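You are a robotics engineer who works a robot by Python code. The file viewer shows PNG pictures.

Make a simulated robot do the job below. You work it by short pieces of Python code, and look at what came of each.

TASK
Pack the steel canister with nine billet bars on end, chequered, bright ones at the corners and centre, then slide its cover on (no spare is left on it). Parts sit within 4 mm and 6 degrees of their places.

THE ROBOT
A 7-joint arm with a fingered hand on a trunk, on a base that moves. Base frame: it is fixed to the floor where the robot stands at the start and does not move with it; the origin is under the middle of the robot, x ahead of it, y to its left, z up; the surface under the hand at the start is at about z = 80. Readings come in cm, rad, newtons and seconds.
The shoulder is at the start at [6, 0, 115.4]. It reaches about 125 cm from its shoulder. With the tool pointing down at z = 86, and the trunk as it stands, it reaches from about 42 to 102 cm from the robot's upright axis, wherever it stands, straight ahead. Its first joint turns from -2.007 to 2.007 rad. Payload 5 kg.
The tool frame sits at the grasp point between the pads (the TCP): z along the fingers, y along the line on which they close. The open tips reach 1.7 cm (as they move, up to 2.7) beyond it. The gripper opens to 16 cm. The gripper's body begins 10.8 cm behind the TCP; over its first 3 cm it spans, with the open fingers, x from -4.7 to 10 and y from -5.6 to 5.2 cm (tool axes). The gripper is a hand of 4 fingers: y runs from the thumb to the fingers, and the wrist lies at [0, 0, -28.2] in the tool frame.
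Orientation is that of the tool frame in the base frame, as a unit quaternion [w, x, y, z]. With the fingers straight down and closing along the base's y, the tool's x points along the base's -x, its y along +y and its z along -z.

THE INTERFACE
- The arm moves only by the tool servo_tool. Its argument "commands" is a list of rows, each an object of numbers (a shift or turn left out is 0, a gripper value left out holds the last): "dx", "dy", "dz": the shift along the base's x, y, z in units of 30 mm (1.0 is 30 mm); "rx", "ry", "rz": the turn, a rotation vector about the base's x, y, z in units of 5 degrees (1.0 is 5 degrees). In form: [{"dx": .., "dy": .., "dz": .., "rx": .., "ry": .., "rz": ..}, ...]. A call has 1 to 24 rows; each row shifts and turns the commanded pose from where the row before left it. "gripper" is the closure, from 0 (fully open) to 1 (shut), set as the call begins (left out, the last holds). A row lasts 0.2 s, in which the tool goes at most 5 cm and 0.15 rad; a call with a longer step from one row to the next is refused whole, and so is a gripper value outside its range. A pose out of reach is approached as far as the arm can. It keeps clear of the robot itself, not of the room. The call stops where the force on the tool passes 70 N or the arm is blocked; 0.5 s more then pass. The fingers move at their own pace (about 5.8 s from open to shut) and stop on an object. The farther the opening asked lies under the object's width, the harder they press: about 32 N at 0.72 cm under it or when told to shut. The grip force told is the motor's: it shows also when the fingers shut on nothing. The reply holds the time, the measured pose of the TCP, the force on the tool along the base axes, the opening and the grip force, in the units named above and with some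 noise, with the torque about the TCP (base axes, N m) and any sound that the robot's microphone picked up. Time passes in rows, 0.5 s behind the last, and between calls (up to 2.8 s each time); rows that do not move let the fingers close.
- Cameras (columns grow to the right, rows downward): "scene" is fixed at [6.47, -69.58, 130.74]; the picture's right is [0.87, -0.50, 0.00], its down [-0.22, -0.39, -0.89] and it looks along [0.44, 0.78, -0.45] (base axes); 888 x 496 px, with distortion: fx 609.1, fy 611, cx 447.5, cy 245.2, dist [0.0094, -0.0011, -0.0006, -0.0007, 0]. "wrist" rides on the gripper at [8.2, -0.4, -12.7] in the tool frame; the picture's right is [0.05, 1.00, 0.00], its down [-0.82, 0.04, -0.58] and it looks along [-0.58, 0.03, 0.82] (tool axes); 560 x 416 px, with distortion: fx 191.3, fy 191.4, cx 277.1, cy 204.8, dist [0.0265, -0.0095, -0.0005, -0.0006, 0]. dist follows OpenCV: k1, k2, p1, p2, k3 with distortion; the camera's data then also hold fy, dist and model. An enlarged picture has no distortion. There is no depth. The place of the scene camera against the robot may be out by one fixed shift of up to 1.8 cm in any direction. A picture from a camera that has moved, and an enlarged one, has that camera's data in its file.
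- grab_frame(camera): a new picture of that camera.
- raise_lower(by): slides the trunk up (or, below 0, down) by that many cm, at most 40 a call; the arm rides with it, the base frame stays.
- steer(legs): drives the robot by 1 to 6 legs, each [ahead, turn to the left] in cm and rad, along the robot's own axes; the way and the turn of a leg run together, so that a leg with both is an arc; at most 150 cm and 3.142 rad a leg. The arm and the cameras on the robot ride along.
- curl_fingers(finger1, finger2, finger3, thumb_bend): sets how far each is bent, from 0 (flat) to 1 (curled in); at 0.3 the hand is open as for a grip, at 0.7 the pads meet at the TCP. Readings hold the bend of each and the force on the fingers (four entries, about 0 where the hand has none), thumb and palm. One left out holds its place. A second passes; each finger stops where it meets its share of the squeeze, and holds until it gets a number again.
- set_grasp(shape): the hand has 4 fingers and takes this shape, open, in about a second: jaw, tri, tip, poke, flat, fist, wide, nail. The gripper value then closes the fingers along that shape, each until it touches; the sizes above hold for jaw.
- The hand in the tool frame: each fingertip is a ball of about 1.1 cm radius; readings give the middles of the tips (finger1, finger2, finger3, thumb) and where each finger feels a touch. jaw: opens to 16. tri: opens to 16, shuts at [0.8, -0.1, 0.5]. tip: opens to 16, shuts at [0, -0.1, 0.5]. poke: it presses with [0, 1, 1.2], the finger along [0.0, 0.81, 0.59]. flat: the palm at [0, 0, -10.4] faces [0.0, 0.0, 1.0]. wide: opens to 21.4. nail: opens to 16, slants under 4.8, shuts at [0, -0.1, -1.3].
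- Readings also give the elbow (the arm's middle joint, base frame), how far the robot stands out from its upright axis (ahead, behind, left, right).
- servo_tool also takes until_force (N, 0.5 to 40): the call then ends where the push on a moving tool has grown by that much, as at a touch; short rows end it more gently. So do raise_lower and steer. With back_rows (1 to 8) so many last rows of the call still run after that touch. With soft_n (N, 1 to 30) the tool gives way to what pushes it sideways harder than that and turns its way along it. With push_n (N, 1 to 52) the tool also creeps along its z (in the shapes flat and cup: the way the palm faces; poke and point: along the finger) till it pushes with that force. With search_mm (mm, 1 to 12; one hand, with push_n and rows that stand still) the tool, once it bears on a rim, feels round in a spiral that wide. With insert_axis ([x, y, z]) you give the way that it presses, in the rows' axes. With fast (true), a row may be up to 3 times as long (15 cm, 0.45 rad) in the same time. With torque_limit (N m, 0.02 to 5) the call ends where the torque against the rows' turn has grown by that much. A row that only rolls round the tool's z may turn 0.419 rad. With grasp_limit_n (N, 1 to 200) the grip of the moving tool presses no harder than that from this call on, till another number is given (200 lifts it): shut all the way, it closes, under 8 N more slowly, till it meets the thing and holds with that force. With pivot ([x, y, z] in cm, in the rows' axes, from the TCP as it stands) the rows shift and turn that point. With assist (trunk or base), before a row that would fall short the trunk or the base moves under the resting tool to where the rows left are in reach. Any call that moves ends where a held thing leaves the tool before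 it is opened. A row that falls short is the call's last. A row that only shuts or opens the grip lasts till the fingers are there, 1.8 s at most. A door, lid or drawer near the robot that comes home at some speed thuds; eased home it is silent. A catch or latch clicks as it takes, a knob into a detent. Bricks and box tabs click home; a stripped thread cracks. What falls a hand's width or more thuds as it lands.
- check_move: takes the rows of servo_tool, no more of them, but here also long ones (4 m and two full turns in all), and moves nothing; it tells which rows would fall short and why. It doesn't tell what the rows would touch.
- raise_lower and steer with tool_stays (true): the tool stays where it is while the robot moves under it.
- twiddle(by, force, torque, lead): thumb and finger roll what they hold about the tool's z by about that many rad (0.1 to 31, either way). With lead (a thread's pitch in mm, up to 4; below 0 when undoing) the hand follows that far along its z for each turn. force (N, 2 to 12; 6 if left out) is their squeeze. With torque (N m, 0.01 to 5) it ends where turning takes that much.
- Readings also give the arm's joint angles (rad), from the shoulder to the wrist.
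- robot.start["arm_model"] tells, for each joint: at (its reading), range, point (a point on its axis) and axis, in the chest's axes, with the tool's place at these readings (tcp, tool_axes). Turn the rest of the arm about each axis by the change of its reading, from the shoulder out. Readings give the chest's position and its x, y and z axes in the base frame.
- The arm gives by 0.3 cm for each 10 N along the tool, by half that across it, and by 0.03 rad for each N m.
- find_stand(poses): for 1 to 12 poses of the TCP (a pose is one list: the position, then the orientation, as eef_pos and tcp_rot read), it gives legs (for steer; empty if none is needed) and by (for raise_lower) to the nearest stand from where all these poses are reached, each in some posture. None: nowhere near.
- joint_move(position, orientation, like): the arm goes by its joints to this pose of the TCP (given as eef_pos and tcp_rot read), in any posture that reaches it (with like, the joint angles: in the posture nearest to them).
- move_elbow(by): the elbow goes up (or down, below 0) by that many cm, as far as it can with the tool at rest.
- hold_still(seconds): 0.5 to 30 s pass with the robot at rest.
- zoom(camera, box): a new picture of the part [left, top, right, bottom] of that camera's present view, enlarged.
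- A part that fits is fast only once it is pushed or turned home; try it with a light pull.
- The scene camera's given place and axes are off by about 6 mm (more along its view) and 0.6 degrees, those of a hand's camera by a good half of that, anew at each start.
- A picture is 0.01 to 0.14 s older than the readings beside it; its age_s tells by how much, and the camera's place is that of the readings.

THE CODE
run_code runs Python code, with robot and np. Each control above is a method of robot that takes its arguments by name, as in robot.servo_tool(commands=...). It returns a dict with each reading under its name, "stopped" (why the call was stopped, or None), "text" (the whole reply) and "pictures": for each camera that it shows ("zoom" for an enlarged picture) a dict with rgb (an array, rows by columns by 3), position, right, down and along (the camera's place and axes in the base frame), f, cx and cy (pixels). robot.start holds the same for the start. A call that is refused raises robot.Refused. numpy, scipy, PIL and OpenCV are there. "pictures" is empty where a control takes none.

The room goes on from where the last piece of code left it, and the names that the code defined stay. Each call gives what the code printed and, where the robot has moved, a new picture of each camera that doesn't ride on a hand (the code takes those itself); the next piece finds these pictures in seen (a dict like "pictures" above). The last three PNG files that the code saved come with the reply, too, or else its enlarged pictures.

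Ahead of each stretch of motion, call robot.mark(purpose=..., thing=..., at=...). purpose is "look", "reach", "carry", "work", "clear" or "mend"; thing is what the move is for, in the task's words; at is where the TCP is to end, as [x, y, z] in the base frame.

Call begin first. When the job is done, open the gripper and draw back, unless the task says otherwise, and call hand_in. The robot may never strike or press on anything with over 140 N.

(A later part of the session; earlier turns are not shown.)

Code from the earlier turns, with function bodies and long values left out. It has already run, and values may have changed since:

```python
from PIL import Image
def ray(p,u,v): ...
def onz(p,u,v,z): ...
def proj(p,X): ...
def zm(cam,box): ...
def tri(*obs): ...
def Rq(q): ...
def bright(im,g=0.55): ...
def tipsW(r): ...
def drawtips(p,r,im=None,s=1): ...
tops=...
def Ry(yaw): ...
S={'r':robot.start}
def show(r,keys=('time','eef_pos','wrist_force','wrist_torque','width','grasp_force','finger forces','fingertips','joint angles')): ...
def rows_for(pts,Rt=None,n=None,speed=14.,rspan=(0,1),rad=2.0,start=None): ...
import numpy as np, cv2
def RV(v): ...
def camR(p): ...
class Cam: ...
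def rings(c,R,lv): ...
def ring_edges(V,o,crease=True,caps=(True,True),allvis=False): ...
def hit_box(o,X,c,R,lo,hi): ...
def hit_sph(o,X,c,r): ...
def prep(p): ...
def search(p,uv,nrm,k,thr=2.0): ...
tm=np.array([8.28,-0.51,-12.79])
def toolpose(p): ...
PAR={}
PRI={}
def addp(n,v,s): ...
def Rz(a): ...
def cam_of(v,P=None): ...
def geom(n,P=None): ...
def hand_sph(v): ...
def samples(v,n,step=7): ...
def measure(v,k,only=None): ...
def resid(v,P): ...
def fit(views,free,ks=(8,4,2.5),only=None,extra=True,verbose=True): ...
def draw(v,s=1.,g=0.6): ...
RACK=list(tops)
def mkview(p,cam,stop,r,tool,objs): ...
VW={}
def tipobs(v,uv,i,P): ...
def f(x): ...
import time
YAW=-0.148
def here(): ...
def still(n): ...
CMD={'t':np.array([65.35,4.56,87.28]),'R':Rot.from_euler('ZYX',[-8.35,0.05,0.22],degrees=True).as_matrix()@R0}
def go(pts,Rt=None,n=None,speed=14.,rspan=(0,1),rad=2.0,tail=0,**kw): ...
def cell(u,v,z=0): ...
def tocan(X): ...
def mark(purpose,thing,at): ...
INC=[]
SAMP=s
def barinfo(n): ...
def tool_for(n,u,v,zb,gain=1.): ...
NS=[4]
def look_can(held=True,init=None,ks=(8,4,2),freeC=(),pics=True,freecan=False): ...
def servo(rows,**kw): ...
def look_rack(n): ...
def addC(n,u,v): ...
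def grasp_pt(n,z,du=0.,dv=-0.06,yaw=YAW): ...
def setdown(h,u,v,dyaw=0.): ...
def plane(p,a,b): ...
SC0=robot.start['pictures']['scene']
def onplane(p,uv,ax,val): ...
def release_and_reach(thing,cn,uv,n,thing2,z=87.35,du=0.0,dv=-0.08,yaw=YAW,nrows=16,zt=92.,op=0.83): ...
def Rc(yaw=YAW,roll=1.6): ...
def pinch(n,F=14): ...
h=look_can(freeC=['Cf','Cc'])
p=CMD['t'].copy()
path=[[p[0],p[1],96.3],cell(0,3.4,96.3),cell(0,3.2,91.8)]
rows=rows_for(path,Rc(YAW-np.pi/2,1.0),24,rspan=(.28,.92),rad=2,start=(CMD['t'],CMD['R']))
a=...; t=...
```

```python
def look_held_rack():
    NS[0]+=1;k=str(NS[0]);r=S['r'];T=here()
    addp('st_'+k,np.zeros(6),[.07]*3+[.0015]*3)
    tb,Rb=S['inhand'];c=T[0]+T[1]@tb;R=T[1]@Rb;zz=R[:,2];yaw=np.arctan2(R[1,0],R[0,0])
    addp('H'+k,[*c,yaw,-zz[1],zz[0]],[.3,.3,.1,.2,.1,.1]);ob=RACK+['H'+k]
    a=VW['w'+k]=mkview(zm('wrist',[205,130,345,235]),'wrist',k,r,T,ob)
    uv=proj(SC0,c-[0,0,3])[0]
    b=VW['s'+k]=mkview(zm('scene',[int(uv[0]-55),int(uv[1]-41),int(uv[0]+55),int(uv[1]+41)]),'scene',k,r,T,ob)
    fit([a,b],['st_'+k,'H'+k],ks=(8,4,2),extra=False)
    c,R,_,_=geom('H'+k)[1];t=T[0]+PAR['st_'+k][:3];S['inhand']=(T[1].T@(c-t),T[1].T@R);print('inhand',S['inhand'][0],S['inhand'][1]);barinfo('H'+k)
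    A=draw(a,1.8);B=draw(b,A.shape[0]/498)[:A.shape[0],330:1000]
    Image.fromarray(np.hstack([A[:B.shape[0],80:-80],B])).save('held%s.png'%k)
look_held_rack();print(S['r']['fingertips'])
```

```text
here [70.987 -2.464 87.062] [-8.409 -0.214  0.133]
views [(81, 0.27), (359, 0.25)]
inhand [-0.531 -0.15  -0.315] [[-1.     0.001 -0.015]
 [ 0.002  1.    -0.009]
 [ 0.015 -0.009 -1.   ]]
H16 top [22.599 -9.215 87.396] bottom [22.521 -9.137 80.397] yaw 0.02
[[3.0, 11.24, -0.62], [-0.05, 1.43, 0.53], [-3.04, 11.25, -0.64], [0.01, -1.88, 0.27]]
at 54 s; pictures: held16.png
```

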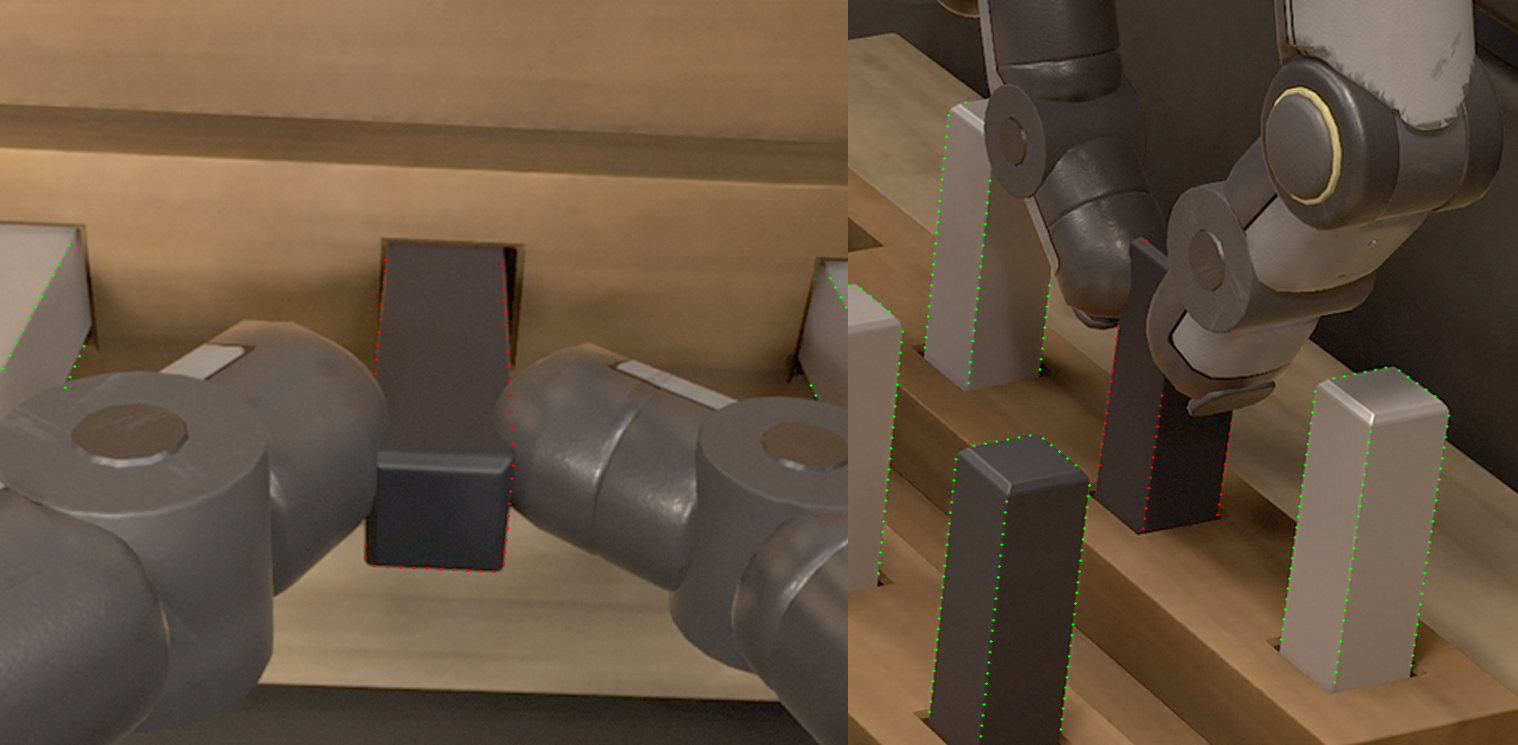

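```python
mark('carry','dark billet bar',cell(0,2.2,87.6))
r=go([[p[0],p[1],96.3],cell(0.1,3.1,96.3),cell(0.15,2.9,91.8)],Rc(YAW-np.pi/2,0.0),n=24,rspan=(.28,.92),rad=2)
h=look_can()
```

```text
stopped: None | yaw,pitch,roll [-98.437  -0.024  -0.323] | {'time': 59.1, 'eef_pos': [50.87, 12.46, 91.79], 'wrist_force': [0.3, -0.7, -1.0], 'width': 1.41, 'grasp_force': 17.3, 'finger forces': [0.0, 14.7, 0.0, 0.1, 14.8, 0.1], 'touch': [None, [0.0, 0.71, 0.59], None, [-0.02, -0.93, 0.32]]}
   cmd [50.947 12.507 91.8  ]
here [50.831 12.393 91.794] [-98.39   -0.043  -0.243]
views [(198, 0.4), (352, 0.25)]
st [ 0.032  0.138 -0.107  0.002 -0.001 -0.   ]
H17 top [-0.063  2.5   92.116] bottom [-0.072  2.577 85.116] yaw -90.0
inhand [-0.412 -0.129 -0.428] [-0.012 -0.003 -1.   ]
at 59 s; pictures: scene, can17.png
```

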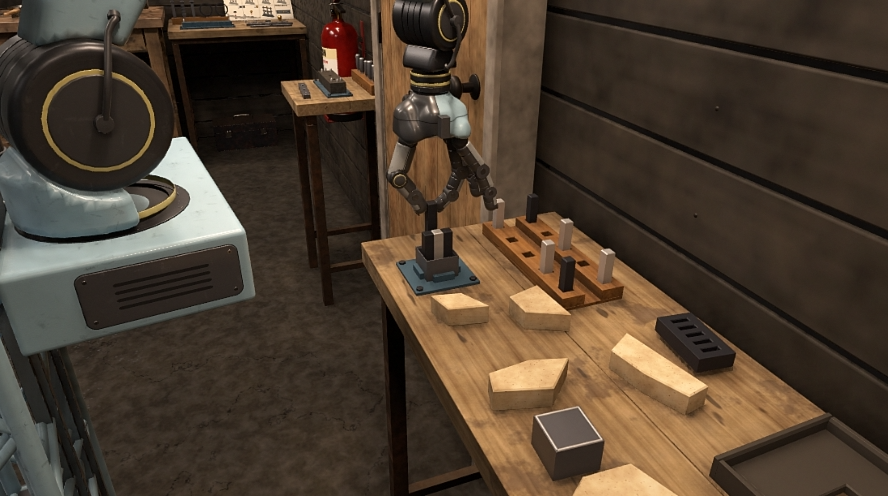

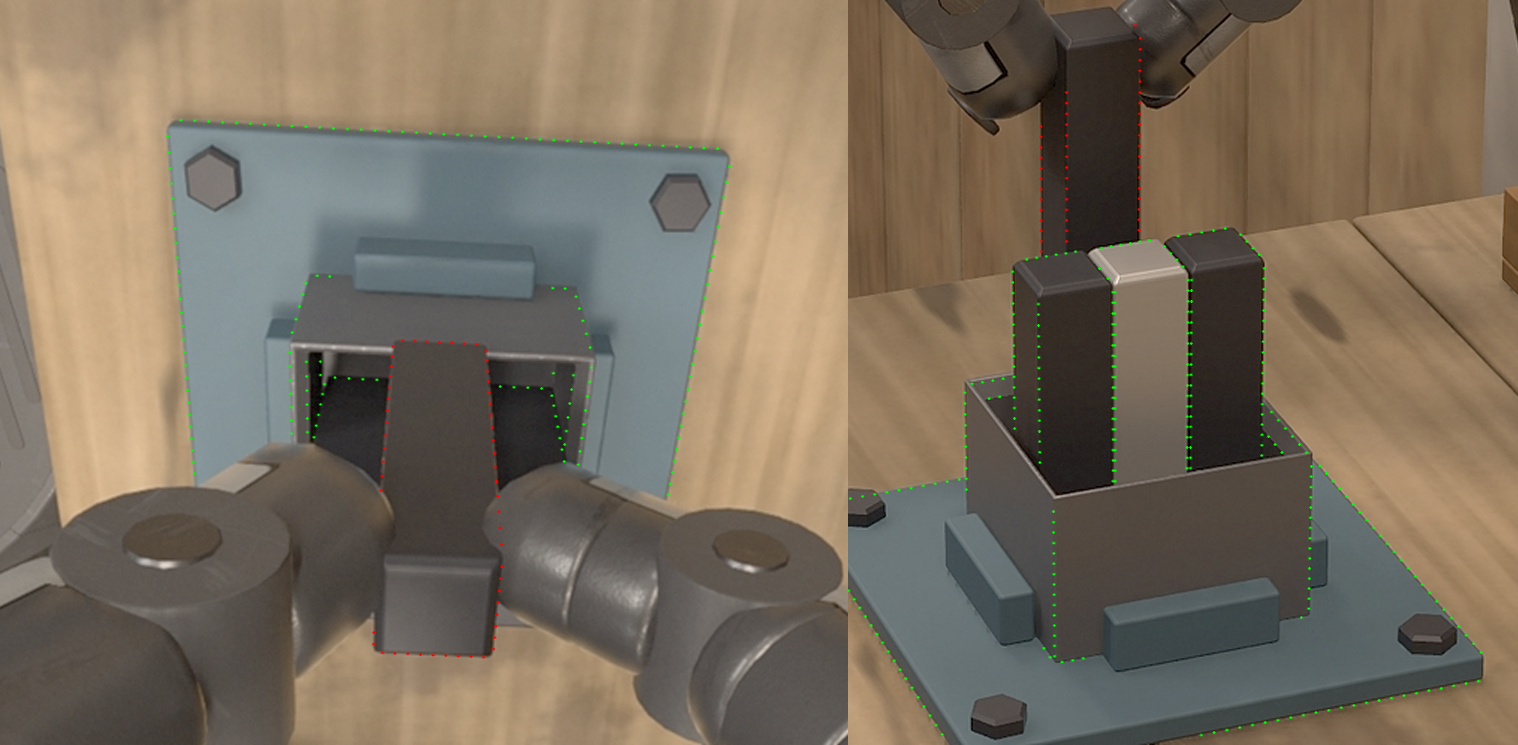

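```python
s=SAMP.replace("rr-(0.3 if held else 0)","rr-(0.3 if held else v.get('shrink',0))");exec(s);SAMP=s
VW['s17']['shrink']=0.45
k='17'
VW['s17b']=mkview(zm('scene',[385,190,495,273]),'scene',k,S['r'],VW['w17']['tool'],VW['w17']['objs']);VW['s17b']['shrink']=0.45
BA=['can','r1','wcan','wrack','w1a','w1b','w1c','w1p','w2','w4','w4r','w8','s8','w17','s17','s17b','s15']
free=['sc','wc','st_0','st_1','st_2','st_4','st_8','st_17','ztop','zin','can','cani','plate','bar','H4','H8','H17']+INC+list(tops)
old={k:v.copy() for k,v in PAR.items()}
t0=time.time();sd=fit([VW[k] for k in BA+['s4']],free,ks=(2.5,));print(time.time()-t0)
for n in free: print(n,PAR[n],PAR[n]-old[n])
for n in INC+['H17']: barinfo(n)
print(sd['H17'])
T=VW['w17']['tool'];c,R,_,_=geom('H17')[1];t=T[0]+PAR['st_17'][:3];print(T[1].T@(c-t),(T[1].T@R)[:,2])
Image.fromarray(draw(VW['s17b'],2.2)[:900,500:1400]).save('a.png')
```

```text
views [(264, 0.2), (674, 0.2), (269, 0.19), (176, 0.22), (129, 0.18), (156, 0.24), (117, 0.21), (80, 0.53), (106, 0.32), (283, 0.36), (130, 0.25), (224, 0.35), (311, 0.21), (198, 0.26), (378, 0.21), (351, 0.3), (340, 0.25), (372, 0.16)]
32.17417025566101
sc [ 1.058  0.975 -0.273 -0.006 -0.007  0.003] [ 0.019  0.039 -0.014 -0.    -0.     0.   ]
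wc [-0.228 -0.1    0.116 -0.001  0.004 -0.   ] [ 0.053 -0.03   0.013 -0.     0.    -0.   ]
st_0 [ 0.038 -0.03   0.001 -0.    -0.002 -0.001] [ 0.011  0.008 -0.015  0.    -0.001 -0.   ]
st_1 [0.009 0.022 0.039 0.001 0.001 0.   ] [ 0.023 -0.006  0.038 -0.     0.    -0.   ]
st_2 [ 0.03  -0.048 -0.019 -0.    -0.    -0.001] [ 0.031 -0.007  0.014  0.    -0.     0.   ]
st_4 [ 0.032  0.049  0.028 -0.    -0.001  0.001] [ 0.024  0.001  0.017 -0.001 -0.001 -0.   ]
st_8 [-0.085 -0.028  0.02  -0.     0.001  0.   ] [ 0.052 -0.01   0.029 -0.     0.     0.   ]
st_17 [ 0.033  0.041 -0.095  0.001 -0.001 -0.   ] [ 0.001 -0.098  0.012 -0.001  0.001  0.   ]
ztop [87.504] [0.046]
zin [87.859] [0.029]
can [50.363  9.632 -0.146  2.777 84.096 80.449] [-0.015 -0.027 -0.     0.004  0.009  0.028]
cani [ 2.491 83.853 80.862] [-0.006  0.028  0.026]
plate [50.389  9.648 -0.144  5.511 80.379 79.863] [-0.036 -0.036  0.    -0.011  0.056  0.039]
bar [0.791 0.135 7.064] [0.002 0.024 0.064]
H4 [52.063  9.514 92.342 -0.135 -0.028  0.007] [-0.015 -0.028  0.009  0.001 -0.     0.002]
H8 [49.895  9.785 92.408 -0.135 -0.03   0.008] [-0.036 -0.037  0.079 -0.    -0.001 -0.002]
H17 [50.648 12.1   92.149 -1.716  0.009  0.   ] [-0.03  -0.042  0.033  0.    -0.002  0.001]
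Cf [52.019  9.362 -0.002 -0.18  -0.    -0.   ] [-0.007 -0.011 -0.001 -0.039 -0.    -0.   ]
Cc [50.386  9.603  0.001 -0.158  0.     0.   ] [-0.007 -0.016  0.001 -0.025  0.     0.   ]
Cn [48.797  9.851  0.001 -0.152 -0.    -0.001] [-0.01  -0.011 -0.    -0.004 -0.    -0.001]
A0 [63.568 -7.522  0.011 -0.135 -0.001  0.001] [-0.046 -0.025  0.009  0.004  0.     0.001]
A1 [64.439 -1.563 -0.005 -0.151 -0.    -0.   ] [-0.042 -0.029  0.003 -0.013 -0.     0.   ]
A2 [65.301  4.403 -0.002 -0.144 -0.001 -0.   ] [-0.039 -0.027 -0.002  0.002 -0.    -0.   ]
A3 [66.173 10.374 -0.007 -0.131 -0.    -0.   ] [-0.038 -0.032 -0.003 -0.001  0.    -0.   ]
A4 [67.034 16.336 -0.014 -0.131  0.    -0.   ] [-0.034 -0.027 -0.011 -0.001 -0.    -0.   ]
B0 [70.523 -8.52   0.007 -0.126 -0.     0.   ] [-0.047 -0.018  0.002  0.001 -0.    -0.   ]
B1 [71.394 -2.555  0.001 -0.147 -0.    -0.   ] [-0.051 -0.029  0.004 -0.001  0.     0.   ]
B2 [72.248  3.394  0.004 -0.138 -0.     0.   ] [-0.049 -0.03   0.001 -0.002 -0.    -0.   ]
B3 [73.105  9.351  0.004 -0.144 -0.    -0.   ] [-0.048 -0.031  0.     0.001  0.     0.   ]
B4 [73.967 15.308 -0.    -0.141  0.     0.   ] [-0.046 -0.037 -0.003 -0.001  0.     0.   ]
Cf top [ 1.678 -0.026 87.857] bottom [ 1.681 -0.027 80.793] yaw -1.94
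Cc top [ 0.027 -0.025 87.86 ] bottom [ 0.026 -0.025 80.795] yaw -0.71
Cn top [-1.581 -0.011 87.86 ] bottom [-1.574 -0.013 80.796] yaw -0.37
H17 top [-0.076  2.483 92.149] bottom [-0.087  2.545 85.085] yaw -89.98
[0.043 0.048 0.06  0.007 0.004 0.003]
[-0.362 -0.167 -0.449] [-0.009 -0.003 -1.   ]
at 59 s; pictures: a.png
```

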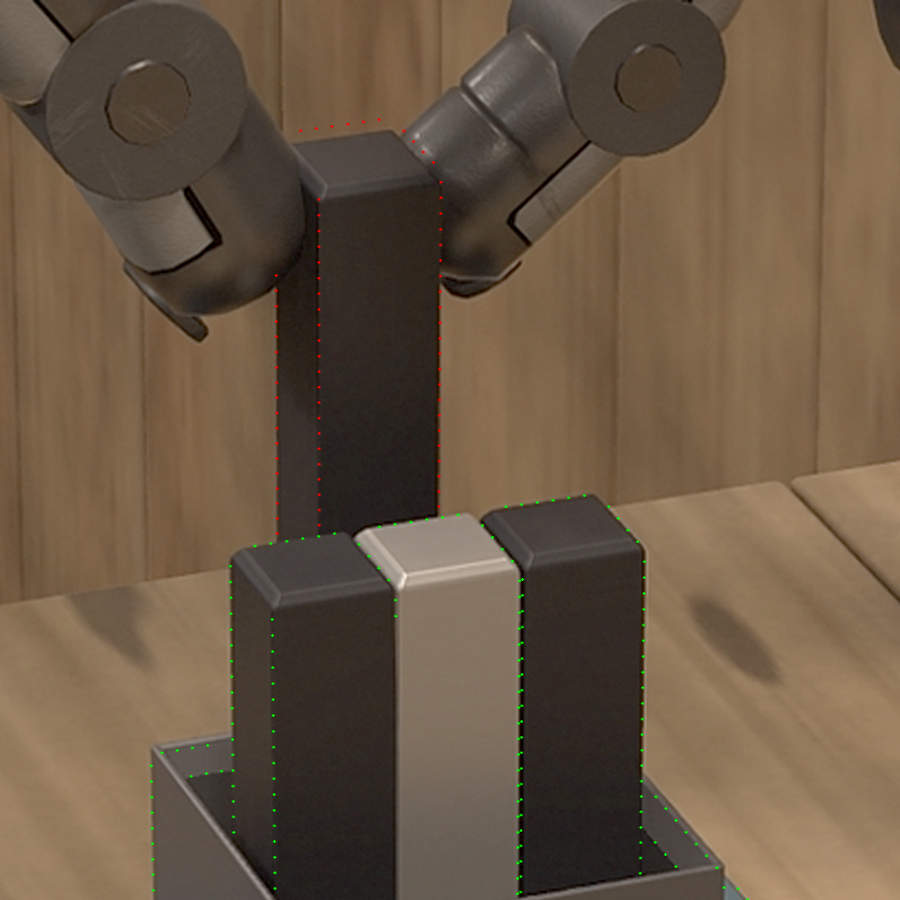

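```python
PAR['bar'][2]=7.0;PAR['H17'][2]-=0.14;PRI['H17']=(PAR['H17'].copy(),PRI['H17'][1])
sd=fit([VW[k] for k in ['w17','s17','s17b']],['st_17','H17'],ks=(5,3,2),extra=False)
print(PAR['st_17'],sd['H17']);barinfo('H17')
c,R,_,_=geom('H17')[1];t=T[0]+PAR['st_17'][:3];S['inhand']=(T[1].T@(c-t),T[1].T@R);print(S['inhand'])
Image.fromarray(np.hstack([draw(VW['s17b'],2.2)[:828,600:1300],draw(VW['w17'],2)[:,150:950]])).save('a.png')
```

```text
views [(196, 0.27), (345, 0.25), (332, 0.25)]
[-0.001  0.053 -0.109  0.    -0.002  0.   ] [0.012 0.02  0.012 0.006 0.004 0.003]
H17 top [-0.095  2.402 92.031] bottom [-0.1    2.53  85.032] yaw -90.26
(array([-0.45 , -0.15 , -0.345]), array([[-1.   , -0.004, -0.019],
       [-0.004,  1.   , -0.003],
       [ 0.019, -0.003, -1.   ]]))
at 59 s; pictures: a.png
```

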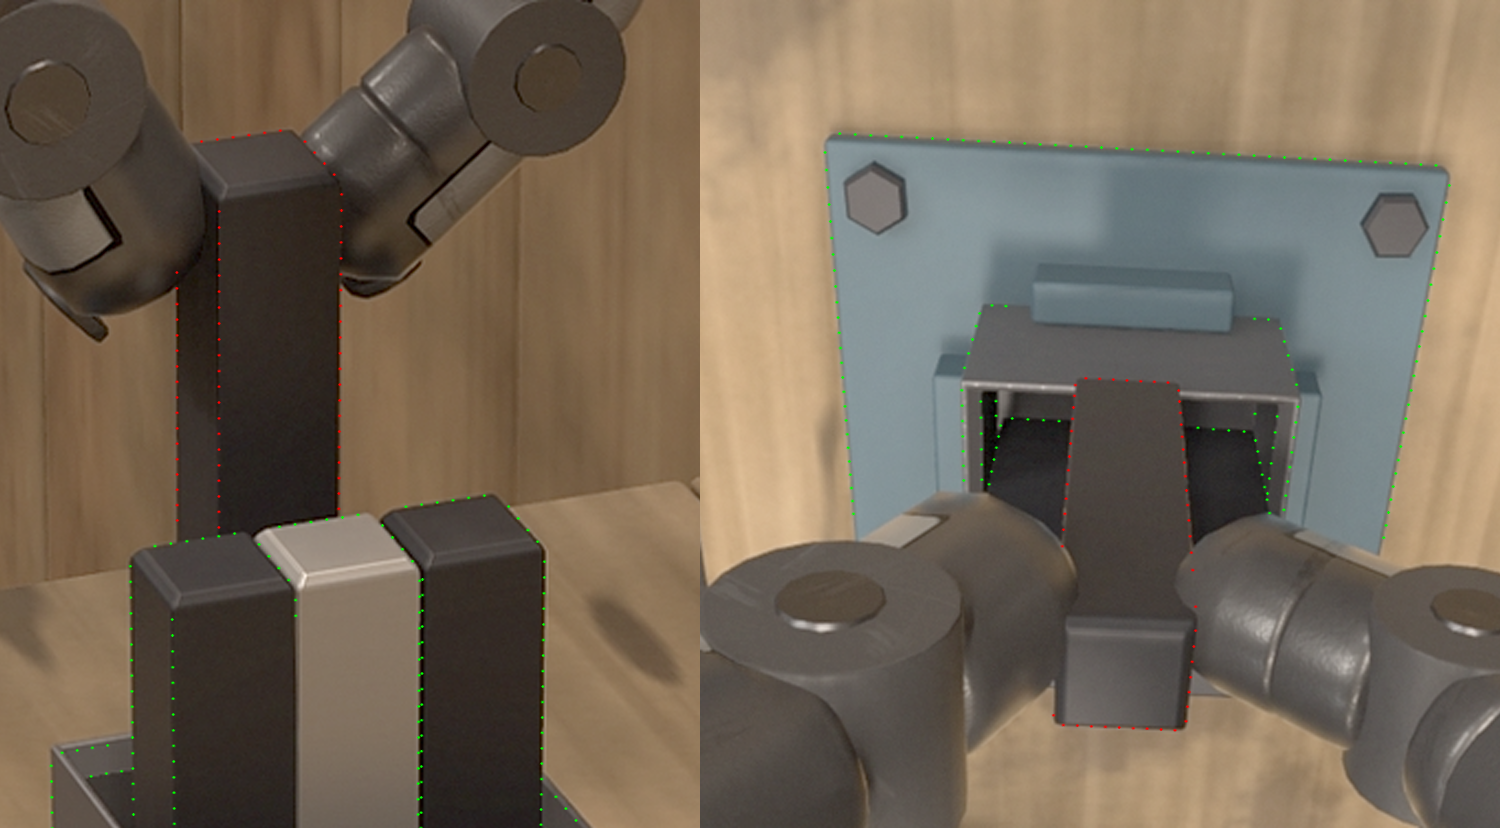

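```python
def look_can(held=True,ks=(8,4,2),freeC=(),pics=True,shrink=0.3,tight=False):
    NS[0]+=1;k=str(NS[0]);r=S['r'];T=here()
    addp('st_'+k,np.zeros(6),[.07]*3+[.0015]*3)
    ob=RACK+INC+['can','plate'];fr=['st_'+k]+list(freeC)
    def seth():
        tb,Rb=S['inhand'];st=PAR['st_'+k]
        cp=T[0]+T[1]@tm;c=cp+st[:3]+RV(st[3:])@(T[1]@(tb-tm));R=RV(st[3:])@T[1]@Rb;z=R[:,2];yaw=np.arctan2(R[1,0],R[0,0])
        addp('H'+k,[*c,yaw,-z[1],z[0]],[.05,.05,.03,.015,.02,.02] if tight else [.2,.2,.06,.03,.1,.1])
    if held: seth();ob=ob+['H'+k];fr.append('H'+k)
    dz=T[0][2]-87.5
    a=VW['w'+k]=mkview(zm('wrist',[195,int(115-3*dz),355,225]),'wrist',k,r,T,ob)
    b=VW['s'+k]=mkview(zm('scene',[385,int(208-2*dz),500,292]),'scene',k,r,T,ob);b['shrink']=shrink
    fit([a],['st_'+k],ks=(8,4,2),only=['can','plate'],extra=False,verbose=False)
    if held: seth()
    sd=fit([a,b],fr,ks=(4,2.5) if tight else ks,extra=False)
    print('st',PAR['st_'+k])
    if held:
        barinfo('H'+k);c,R,_,_=geom('H'+k)[1];st=PAR['st_'+k];Rt=RV(st[3:])@T[1];t=T[0]+T[1]@tm+st[:3]-Rt@tm
        S['inhand']=(Rt.T@(c-t),Rt.T@R);print('inhand',S['inhand'][0],S['inhand'][1][:,2],'tool-cmd',t-CMD['t'])
    for n in freeC: barinfo(n)
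    if pics:
        A=draw(a,1.8);B=draw(b,A.shape[0]/498)[:A.shape[0],330:1000]
        Image.fromarray(np.hstack([A[:B.shape[0],80:-80],B])).save('can%s.png'%k)
    return 'H'+k
t,Rt=tool_for('H17',0.0,1.68,81.2)
r=go([t+[0,0,3.5],t],Rt,n=14,rad=.25,rspan=(0,.3),until_force=3)
h=look_can(tight=True,shrink=.45)
```

```text
stopped: None | yaw,pitch,roll [-98.349  -1.143  -0.079] | {'time': 62.2, 'eef_pos': [51.04, 11.77, 87.98], 'wrist_force': [-0.3, -0.1, -1.3], 'width': 1.31, 'grasp_force': 18.1, 'finger forces': [0.1, 14.4, 0.0, 0.0, 14.2, 0.1], 'touch': [None, [-0.03, 0.7, 0.6], None, [0.0, -0.9, 0.31]]}
   cmd [50.933 11.776 87.959]
here [50.862 11.69  87.894] [-98.38   -1.123  -0.088]
views [(198, 0.29), (297, 0.25)]
st [ 0.053  0.001 -0.043  0.    -0.002 -0.   ]
H18 top [ 0.145  1.649 88.177] bottom [-0.019  1.626 81.179] yaw -89.99
inhand [-0.48  -0.123 -0.32 ] [-0.016  0.024 -1.   ] tool-cmd [ 0.004 -0.082 -0.111]
at 62 s; pictures: scene, can18.png
```

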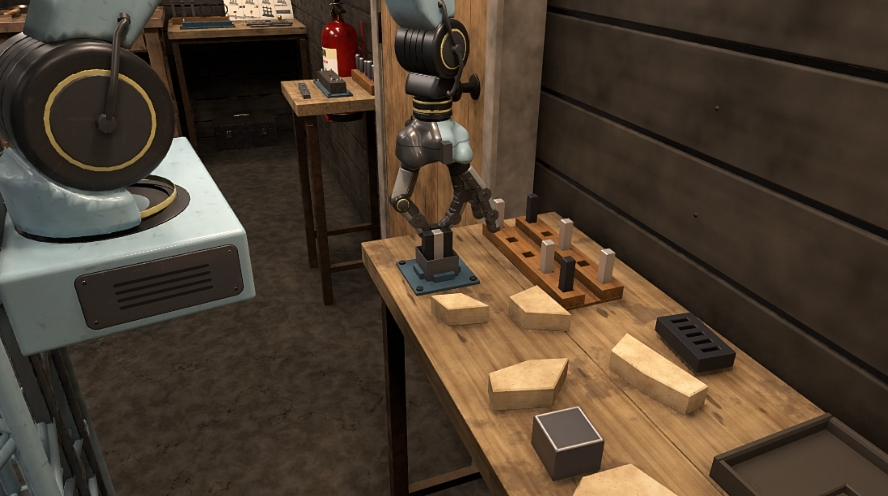

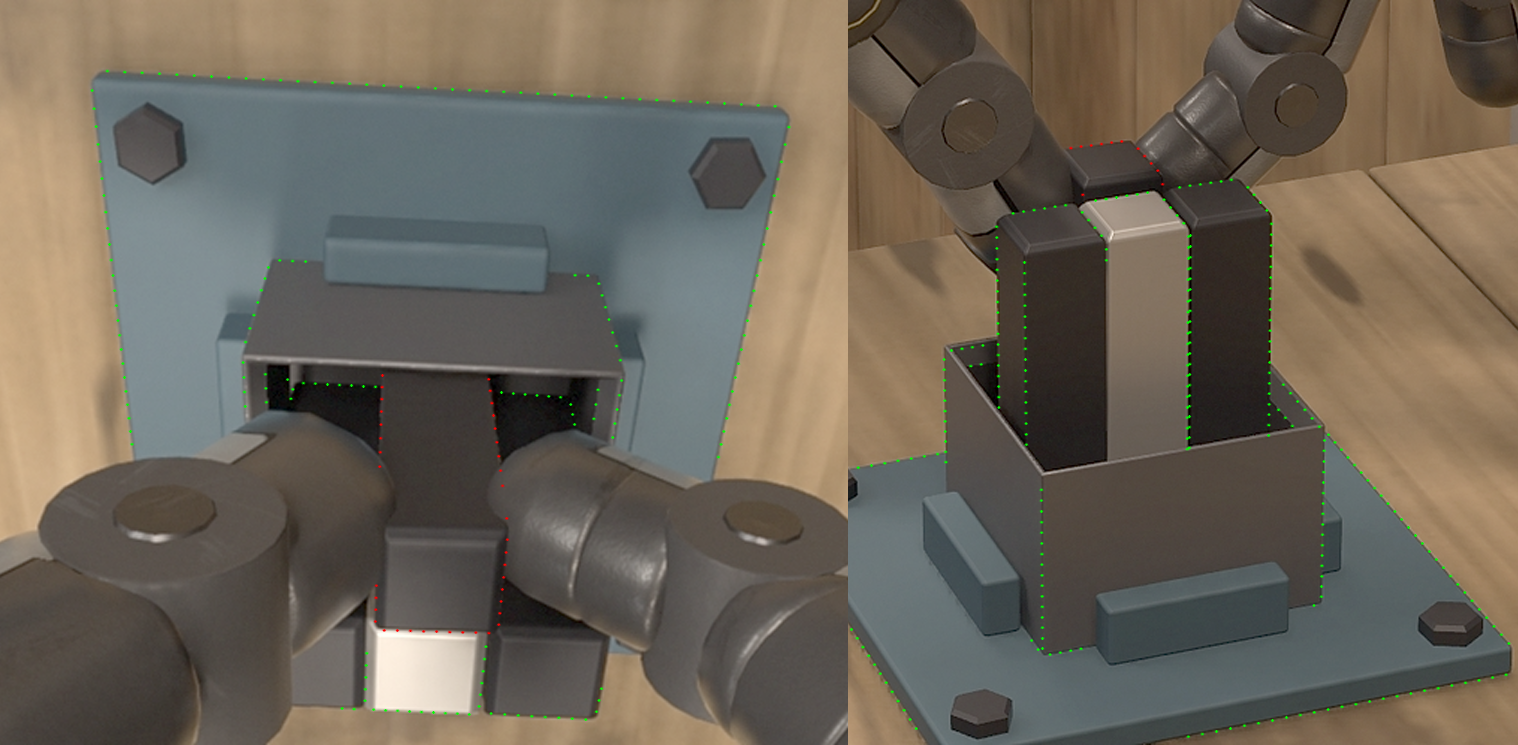

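```python
k='18';T=VW['w18']['tool']
VW['w18b']=mkview(zm('wrist',[228,155,324,226]),'wrist',k,S['r'],T,VW['w18']['objs'])
PAR['H18'][:2]+=Rz(YAW)[:2,0]*0.08
PRI['H18']=(PAR['H18'].copy(),np.array([.2,.05,.05,.03,.05,.05]))
fit([VW['w18'],VW['w18b'],VW['s18']],['st_18','H18'],ks=(4,2),extra=False);barinfo('H18')
Image.fromarray(draw(VW['w18b'],2.2,.5)).save('a.png')
```

```text
views [(193, 0.44), (160, 0.49), (298, 0.25)]
H18 top [ 0.151  1.626 88.172] bottom [-0.04   1.744 81.176] yaw -89.94
at 62 s; pictures: a.png
```

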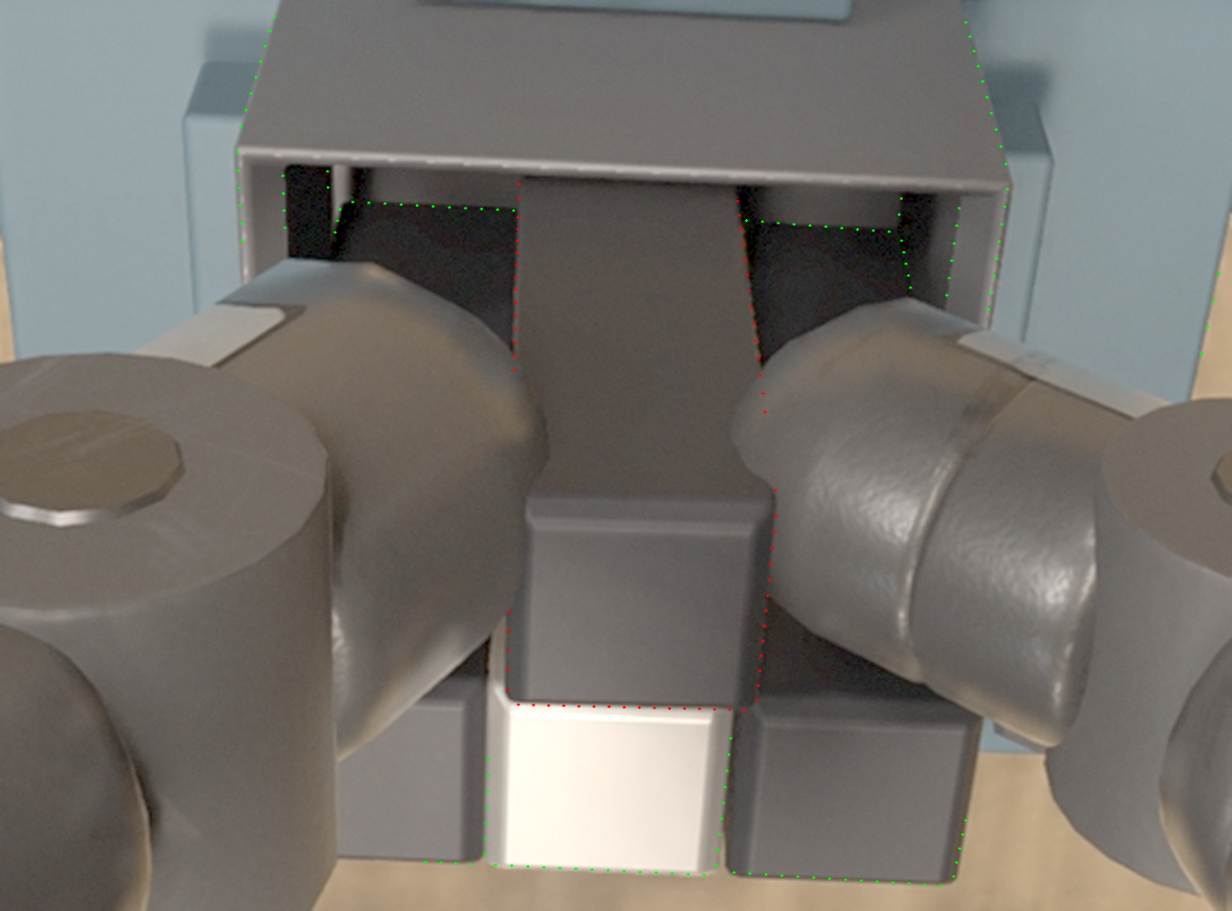

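```python
c,R,lo,hi=geom('H18')[1];b=c+R@[0,0,-7]
dR=RV(Rz(YAW)@[0,-np.radians(1.2),0]);p=CMD['t'].copy()
t=b+dR@(p-b)+Rz(YAW)@[0.03,0.02,0]
r=go([t+[0,0,-0.12],t+[0,0,-0.7]],dR@CMD['R'],n=9,rad=.03,rspan=(0,.4),until_force=2.5)
h=look_can(tight=True,shrink=.45)
```

```text
stopped: stopped in row 7: the force on the tool changed by as much as was asked; the commanded pose now lies on the row's line, as far along as the tool got | yaw,pitch,roll [-98.448  -1.048   1.215] | {'time': 64.1, 'eef_pos': [50.88, 11.89, 87.77], 'wrist_force': [0.0, 0.2, -1.3], 'width': 1.31, 'grasp_force': 17.7, 'finger forces': [0.1, 14.5, 0.0, 0.0, 14.5, 0.1], 'touch': [None, [0.06, 0.75, 0.61], None, [0.01, -0.88, 0.34]]}
   cmd [50.825 11.812 87.523]
here [50.98  11.807 87.523] [-98.445  -0.958   1.145]
views [(189, 0.31), (296, 0.25)]
st [-0.103 -0.001  0.025 -0.    -0.001 -0.   ]
H19 top [ 0.092  1.761 87.874] bottom [ 0.016  1.756 80.875] yaw -90.07
inhand [-0.47  -0.107 -0.32 ] [-0.016  0.032 -0.999] tool-cmd [ 0.065 -0.008  0.026]
at 64 s; pictures: scene, can19.png
```

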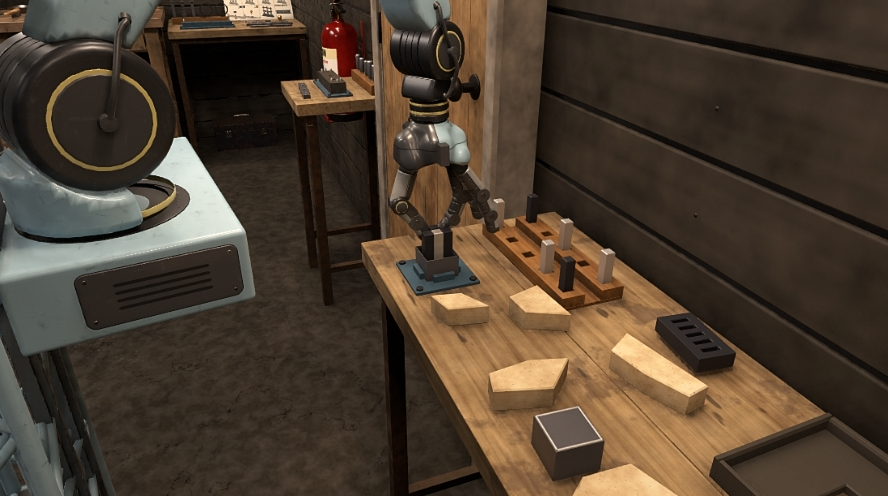

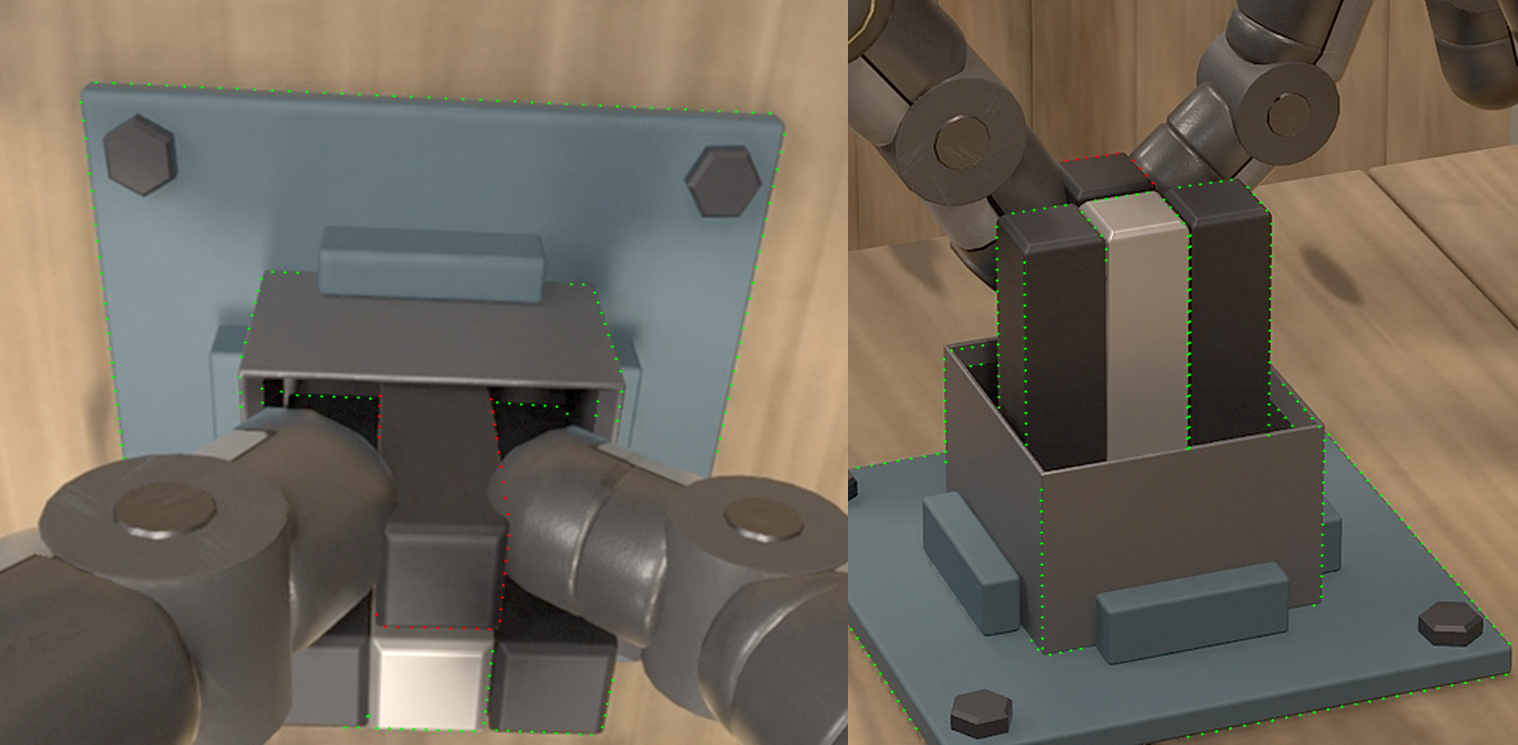

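```python
def release_and_reach(thing,cn,uv,n,thing2,z=87.35,du=0.0,dv=-0.03,yaw=YAW,nrows=16,zt=92.,op=0.83,rspan=(.25,.8),away=(0,0)):
    p=CMD['t'].copy();q=p+Rz(YAW)@[away[0],away[1],0]
    mark('clear',thing,[q[0],q[1],zt])
    r=servo(still(1),gripper=op)
    addC(cn,*uv)
    assert r['width']>2.0 and r['finger forces'][1]<1
    g=grasp_pt(n,z,du=du,dv=dv)
    mark('reach',thing2,g)
    r=go([[q[0],q[1],zt],[g[0],g[1],92],g],Ry(yaw),n=nrows,rad=2,rspan=rspan,gripper=0.83)
    look_rack(n)
release_and_reach('dark billet bar','Cl',(0.02,1.7),'A0','dark billet bar',du=-0.45,z=87.45,nrows=24,rspan=(.18,.80),away=(0,.3))
old=PAR['can'].copy()
fit([VW['s%d'%NS[0]]],INC,ks=(3,2),extra=False)
for n in INC: barinfo(n)
```

```text
stopped: None | yaw,pitch,roll [-98.448  -1.048   1.215] | {'time': 65.6, 'eef_pos': [50.89, 11.9, 87.75], 'wrist_force': [0.6, 0.2, -0.9], 'mean force': [-0.04, -0.09, 0.12], 'width': 2.78, 'grasp_force': 0.1, 'finger forces': [0.1, 0.1, 0.1, 0.0, 0.0, 0.1]}
   cmd [50.825 11.812 87.523]
stopped: None | yaw,pitch,roll [-8.833 -0.229  0.018] | {'time': 70.8, 'eef_pos': [63.18, -7.58, 87.52], 'wrist_force': [0.2, 0.4, 0.2], 'width': 2.79, 'grasp_force': 0.0, 'finger forces': [0.0, 0.0, 0.0, 0.1, 0.0, 0.1]}
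   cmd [63.119 -7.485 87.45 ]
here [63.132 -7.451 87.461] [-8.791 -0.007  0.004]
views [(79, 0.48)]
st [-0.026 -0.064  0.052  0.    -0.    -0.   ] bar in tool [-0.457  0.063 -0.002]
views [(337, 0.25)]
Cf top [ 1.676 -0.017 87.858] bottom [ 1.677 -0.017 80.858] yaw 0.03
Cc top [ 0.026 -0.019 87.859] bottom [ 0.026 -0.019 80.859] yaw -0.53
Cn top [-1.579 -0.005 87.86 ] bottom [-1.575 -0.007 80.86 ] yaw -0.2
Cl top [ 0.01   1.648 87.858] bottom [ 0.01   1.648 80.858] yaw -0.66
at 71 s; pictures: scene, rack20.png
```

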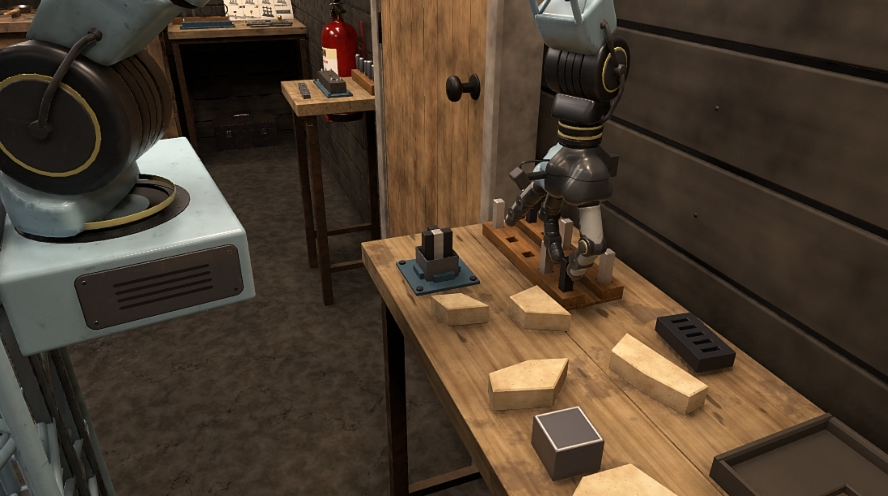

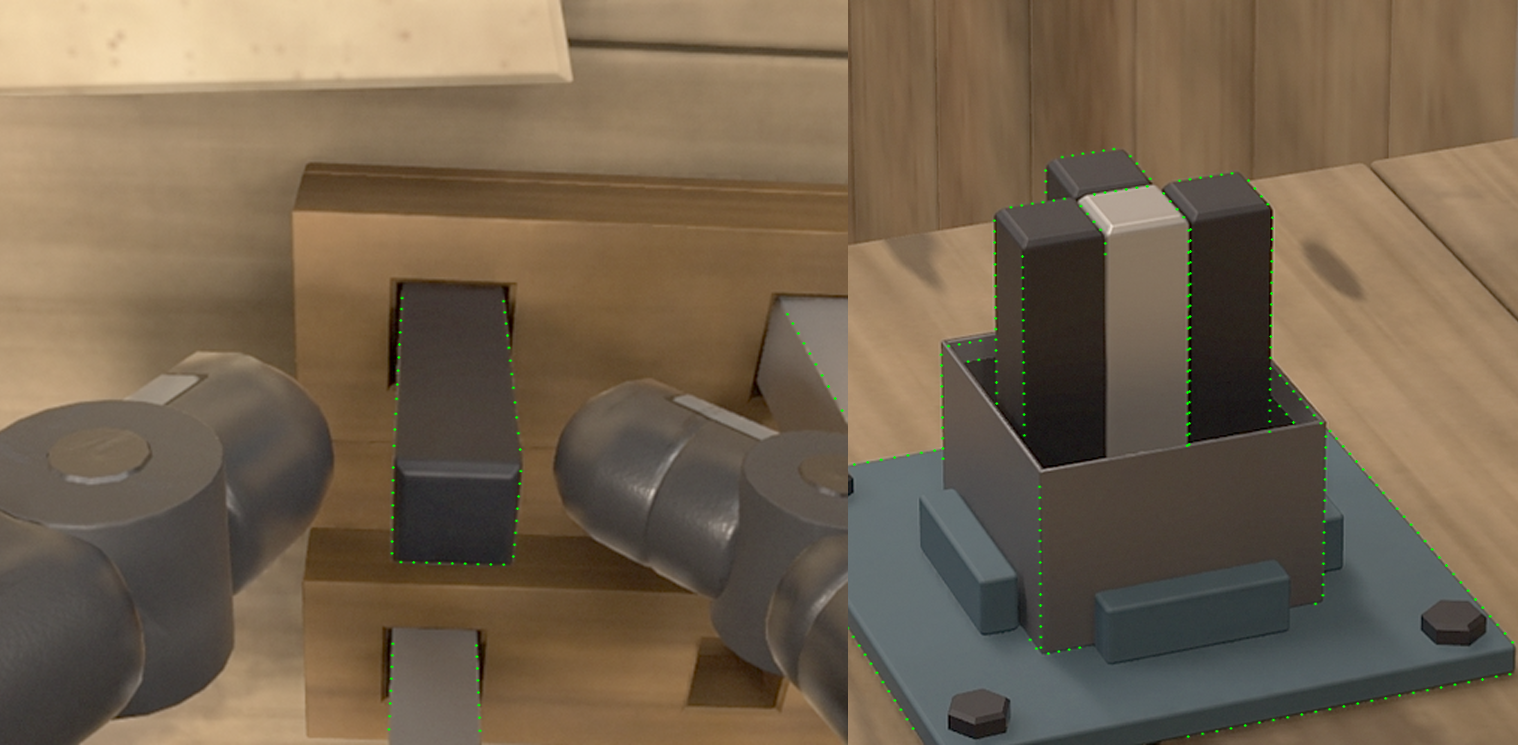

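```python
r=go([CMD['t']+[0,0.03,-0.27]],None,n=2)
S['inhand']=(S['inhand'][0]+[0,0,-0.27],S['inhand'][1])
pinch('A0',18)
look_held_rack()
p=CMD['t'].copy()
path=[[p[0],p[1],95.5],cell(1.0,-4.0,95.5),cell(-0.1,-2.95,91.8)]
rows=rows_for(path,Rc(YAW+np.pi/2,0.7),24,rspan=(.28,.93),rad=2.5,start=(CMD['t'],CMD['R']))
print(robot.check_move(commands=rows)['text'])
assert abs(S['inhand'][0][0]+.46)<.12
mark('carry','dark billet bar',cell(0,-2.15,87.6))
r=servo(rows)
h=look_can(shrink=.3)
```

```text
stopped: None | yaw,pitch,roll [-8.833 -0.229  0.018] | {'time': 71.5, 'eef_pos': [63.23, -7.52, 87.38], 'wrist_force': [0.1, -0.5, 0.3], 'width': 2.79, 'grasp_force': 0.1, 'finger forces': [0.0, 0.0, 0.0, 0.0, 0.0, 0.0]}
   cmd [63.119 -7.455 87.18 ]
stopped: None | yaw,pitch,roll [-8.833 -0.22   0.132] | {'time': 73.0, 'eef_pos': [63.22, -7.52, 87.33], 'wrist_force': [0.3, 0.2, 0.2], 'mean force': [0.1, 0.14, 0.19], 'width': 1.29, 'grasp_force': 18.0, 'finger forces': [0.0, 15.3, 0.1, 0.0, 14.8, 0.0], 'touch': [None, [-0.02, 0.73, 0.55], None, [-0.01, -0.77, 0.29]]}
   cmd [63.119 -7.455 87.18 ]
here [63.172 -7.427 87.256] [-8.773 -0.032  0.106]
views [(72, 0.31), (177, 0.25)]
inhand [-0.495 -0.09  -0.273] [[-1.     0.001 -0.019]
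 [ 0.002  1.    -0.003]
 [ 0.019 -0.003 -1.   ]]
H21 top [ 15.615 -15.153  87.541] bottom [ 15.489 -15.117  80.542] yaw -0.33
every row is in reach
fingertips at the last pose, as now bent (base frame): [[38.3, 5.4, 92.6], [48.4, 6.9, 91.4], [39.2, 11.3, 92.6], [51.7, 6.4, 91.7]]
stopped: None | yaw,pitch,roll [81.24   0.062  0.808] | {'time': 78.1, 'eef_pos': [49.83, 6.67, 91.9], 'wrist_force': [-1.0, -0.5, -0.7], 'width': 1.3, 'grasp_force': 18.1, 'finger forces': [0.1, 15.3, 0.0, 0.0, 15.3, 0.0], 'touch': [None, [0.05, 0.79, 0.61], None, [-0.03, -0.8, 0.34]]}
   cmd [49.835  6.728 91.8  ]
here [49.606  6.617 91.997] [81.301  0.013  0.824]
views [(189, 0.44), (336, 0.25)]
st [ 0.028 -0.004 -0.052 -0.001 -0.001 -0.   ]
H22 top [-0.195 -2.626 92.278] bottom [-0.158 -2.802 85.281] yaw 90.4
inhand [-0.482 -0.062 -0.345] [-0.024  0.018 -1.   ] tool-cmd [-0.185 -0.132  0.135]
at 78 s; pictures: scene, held21.png, can22.png
```

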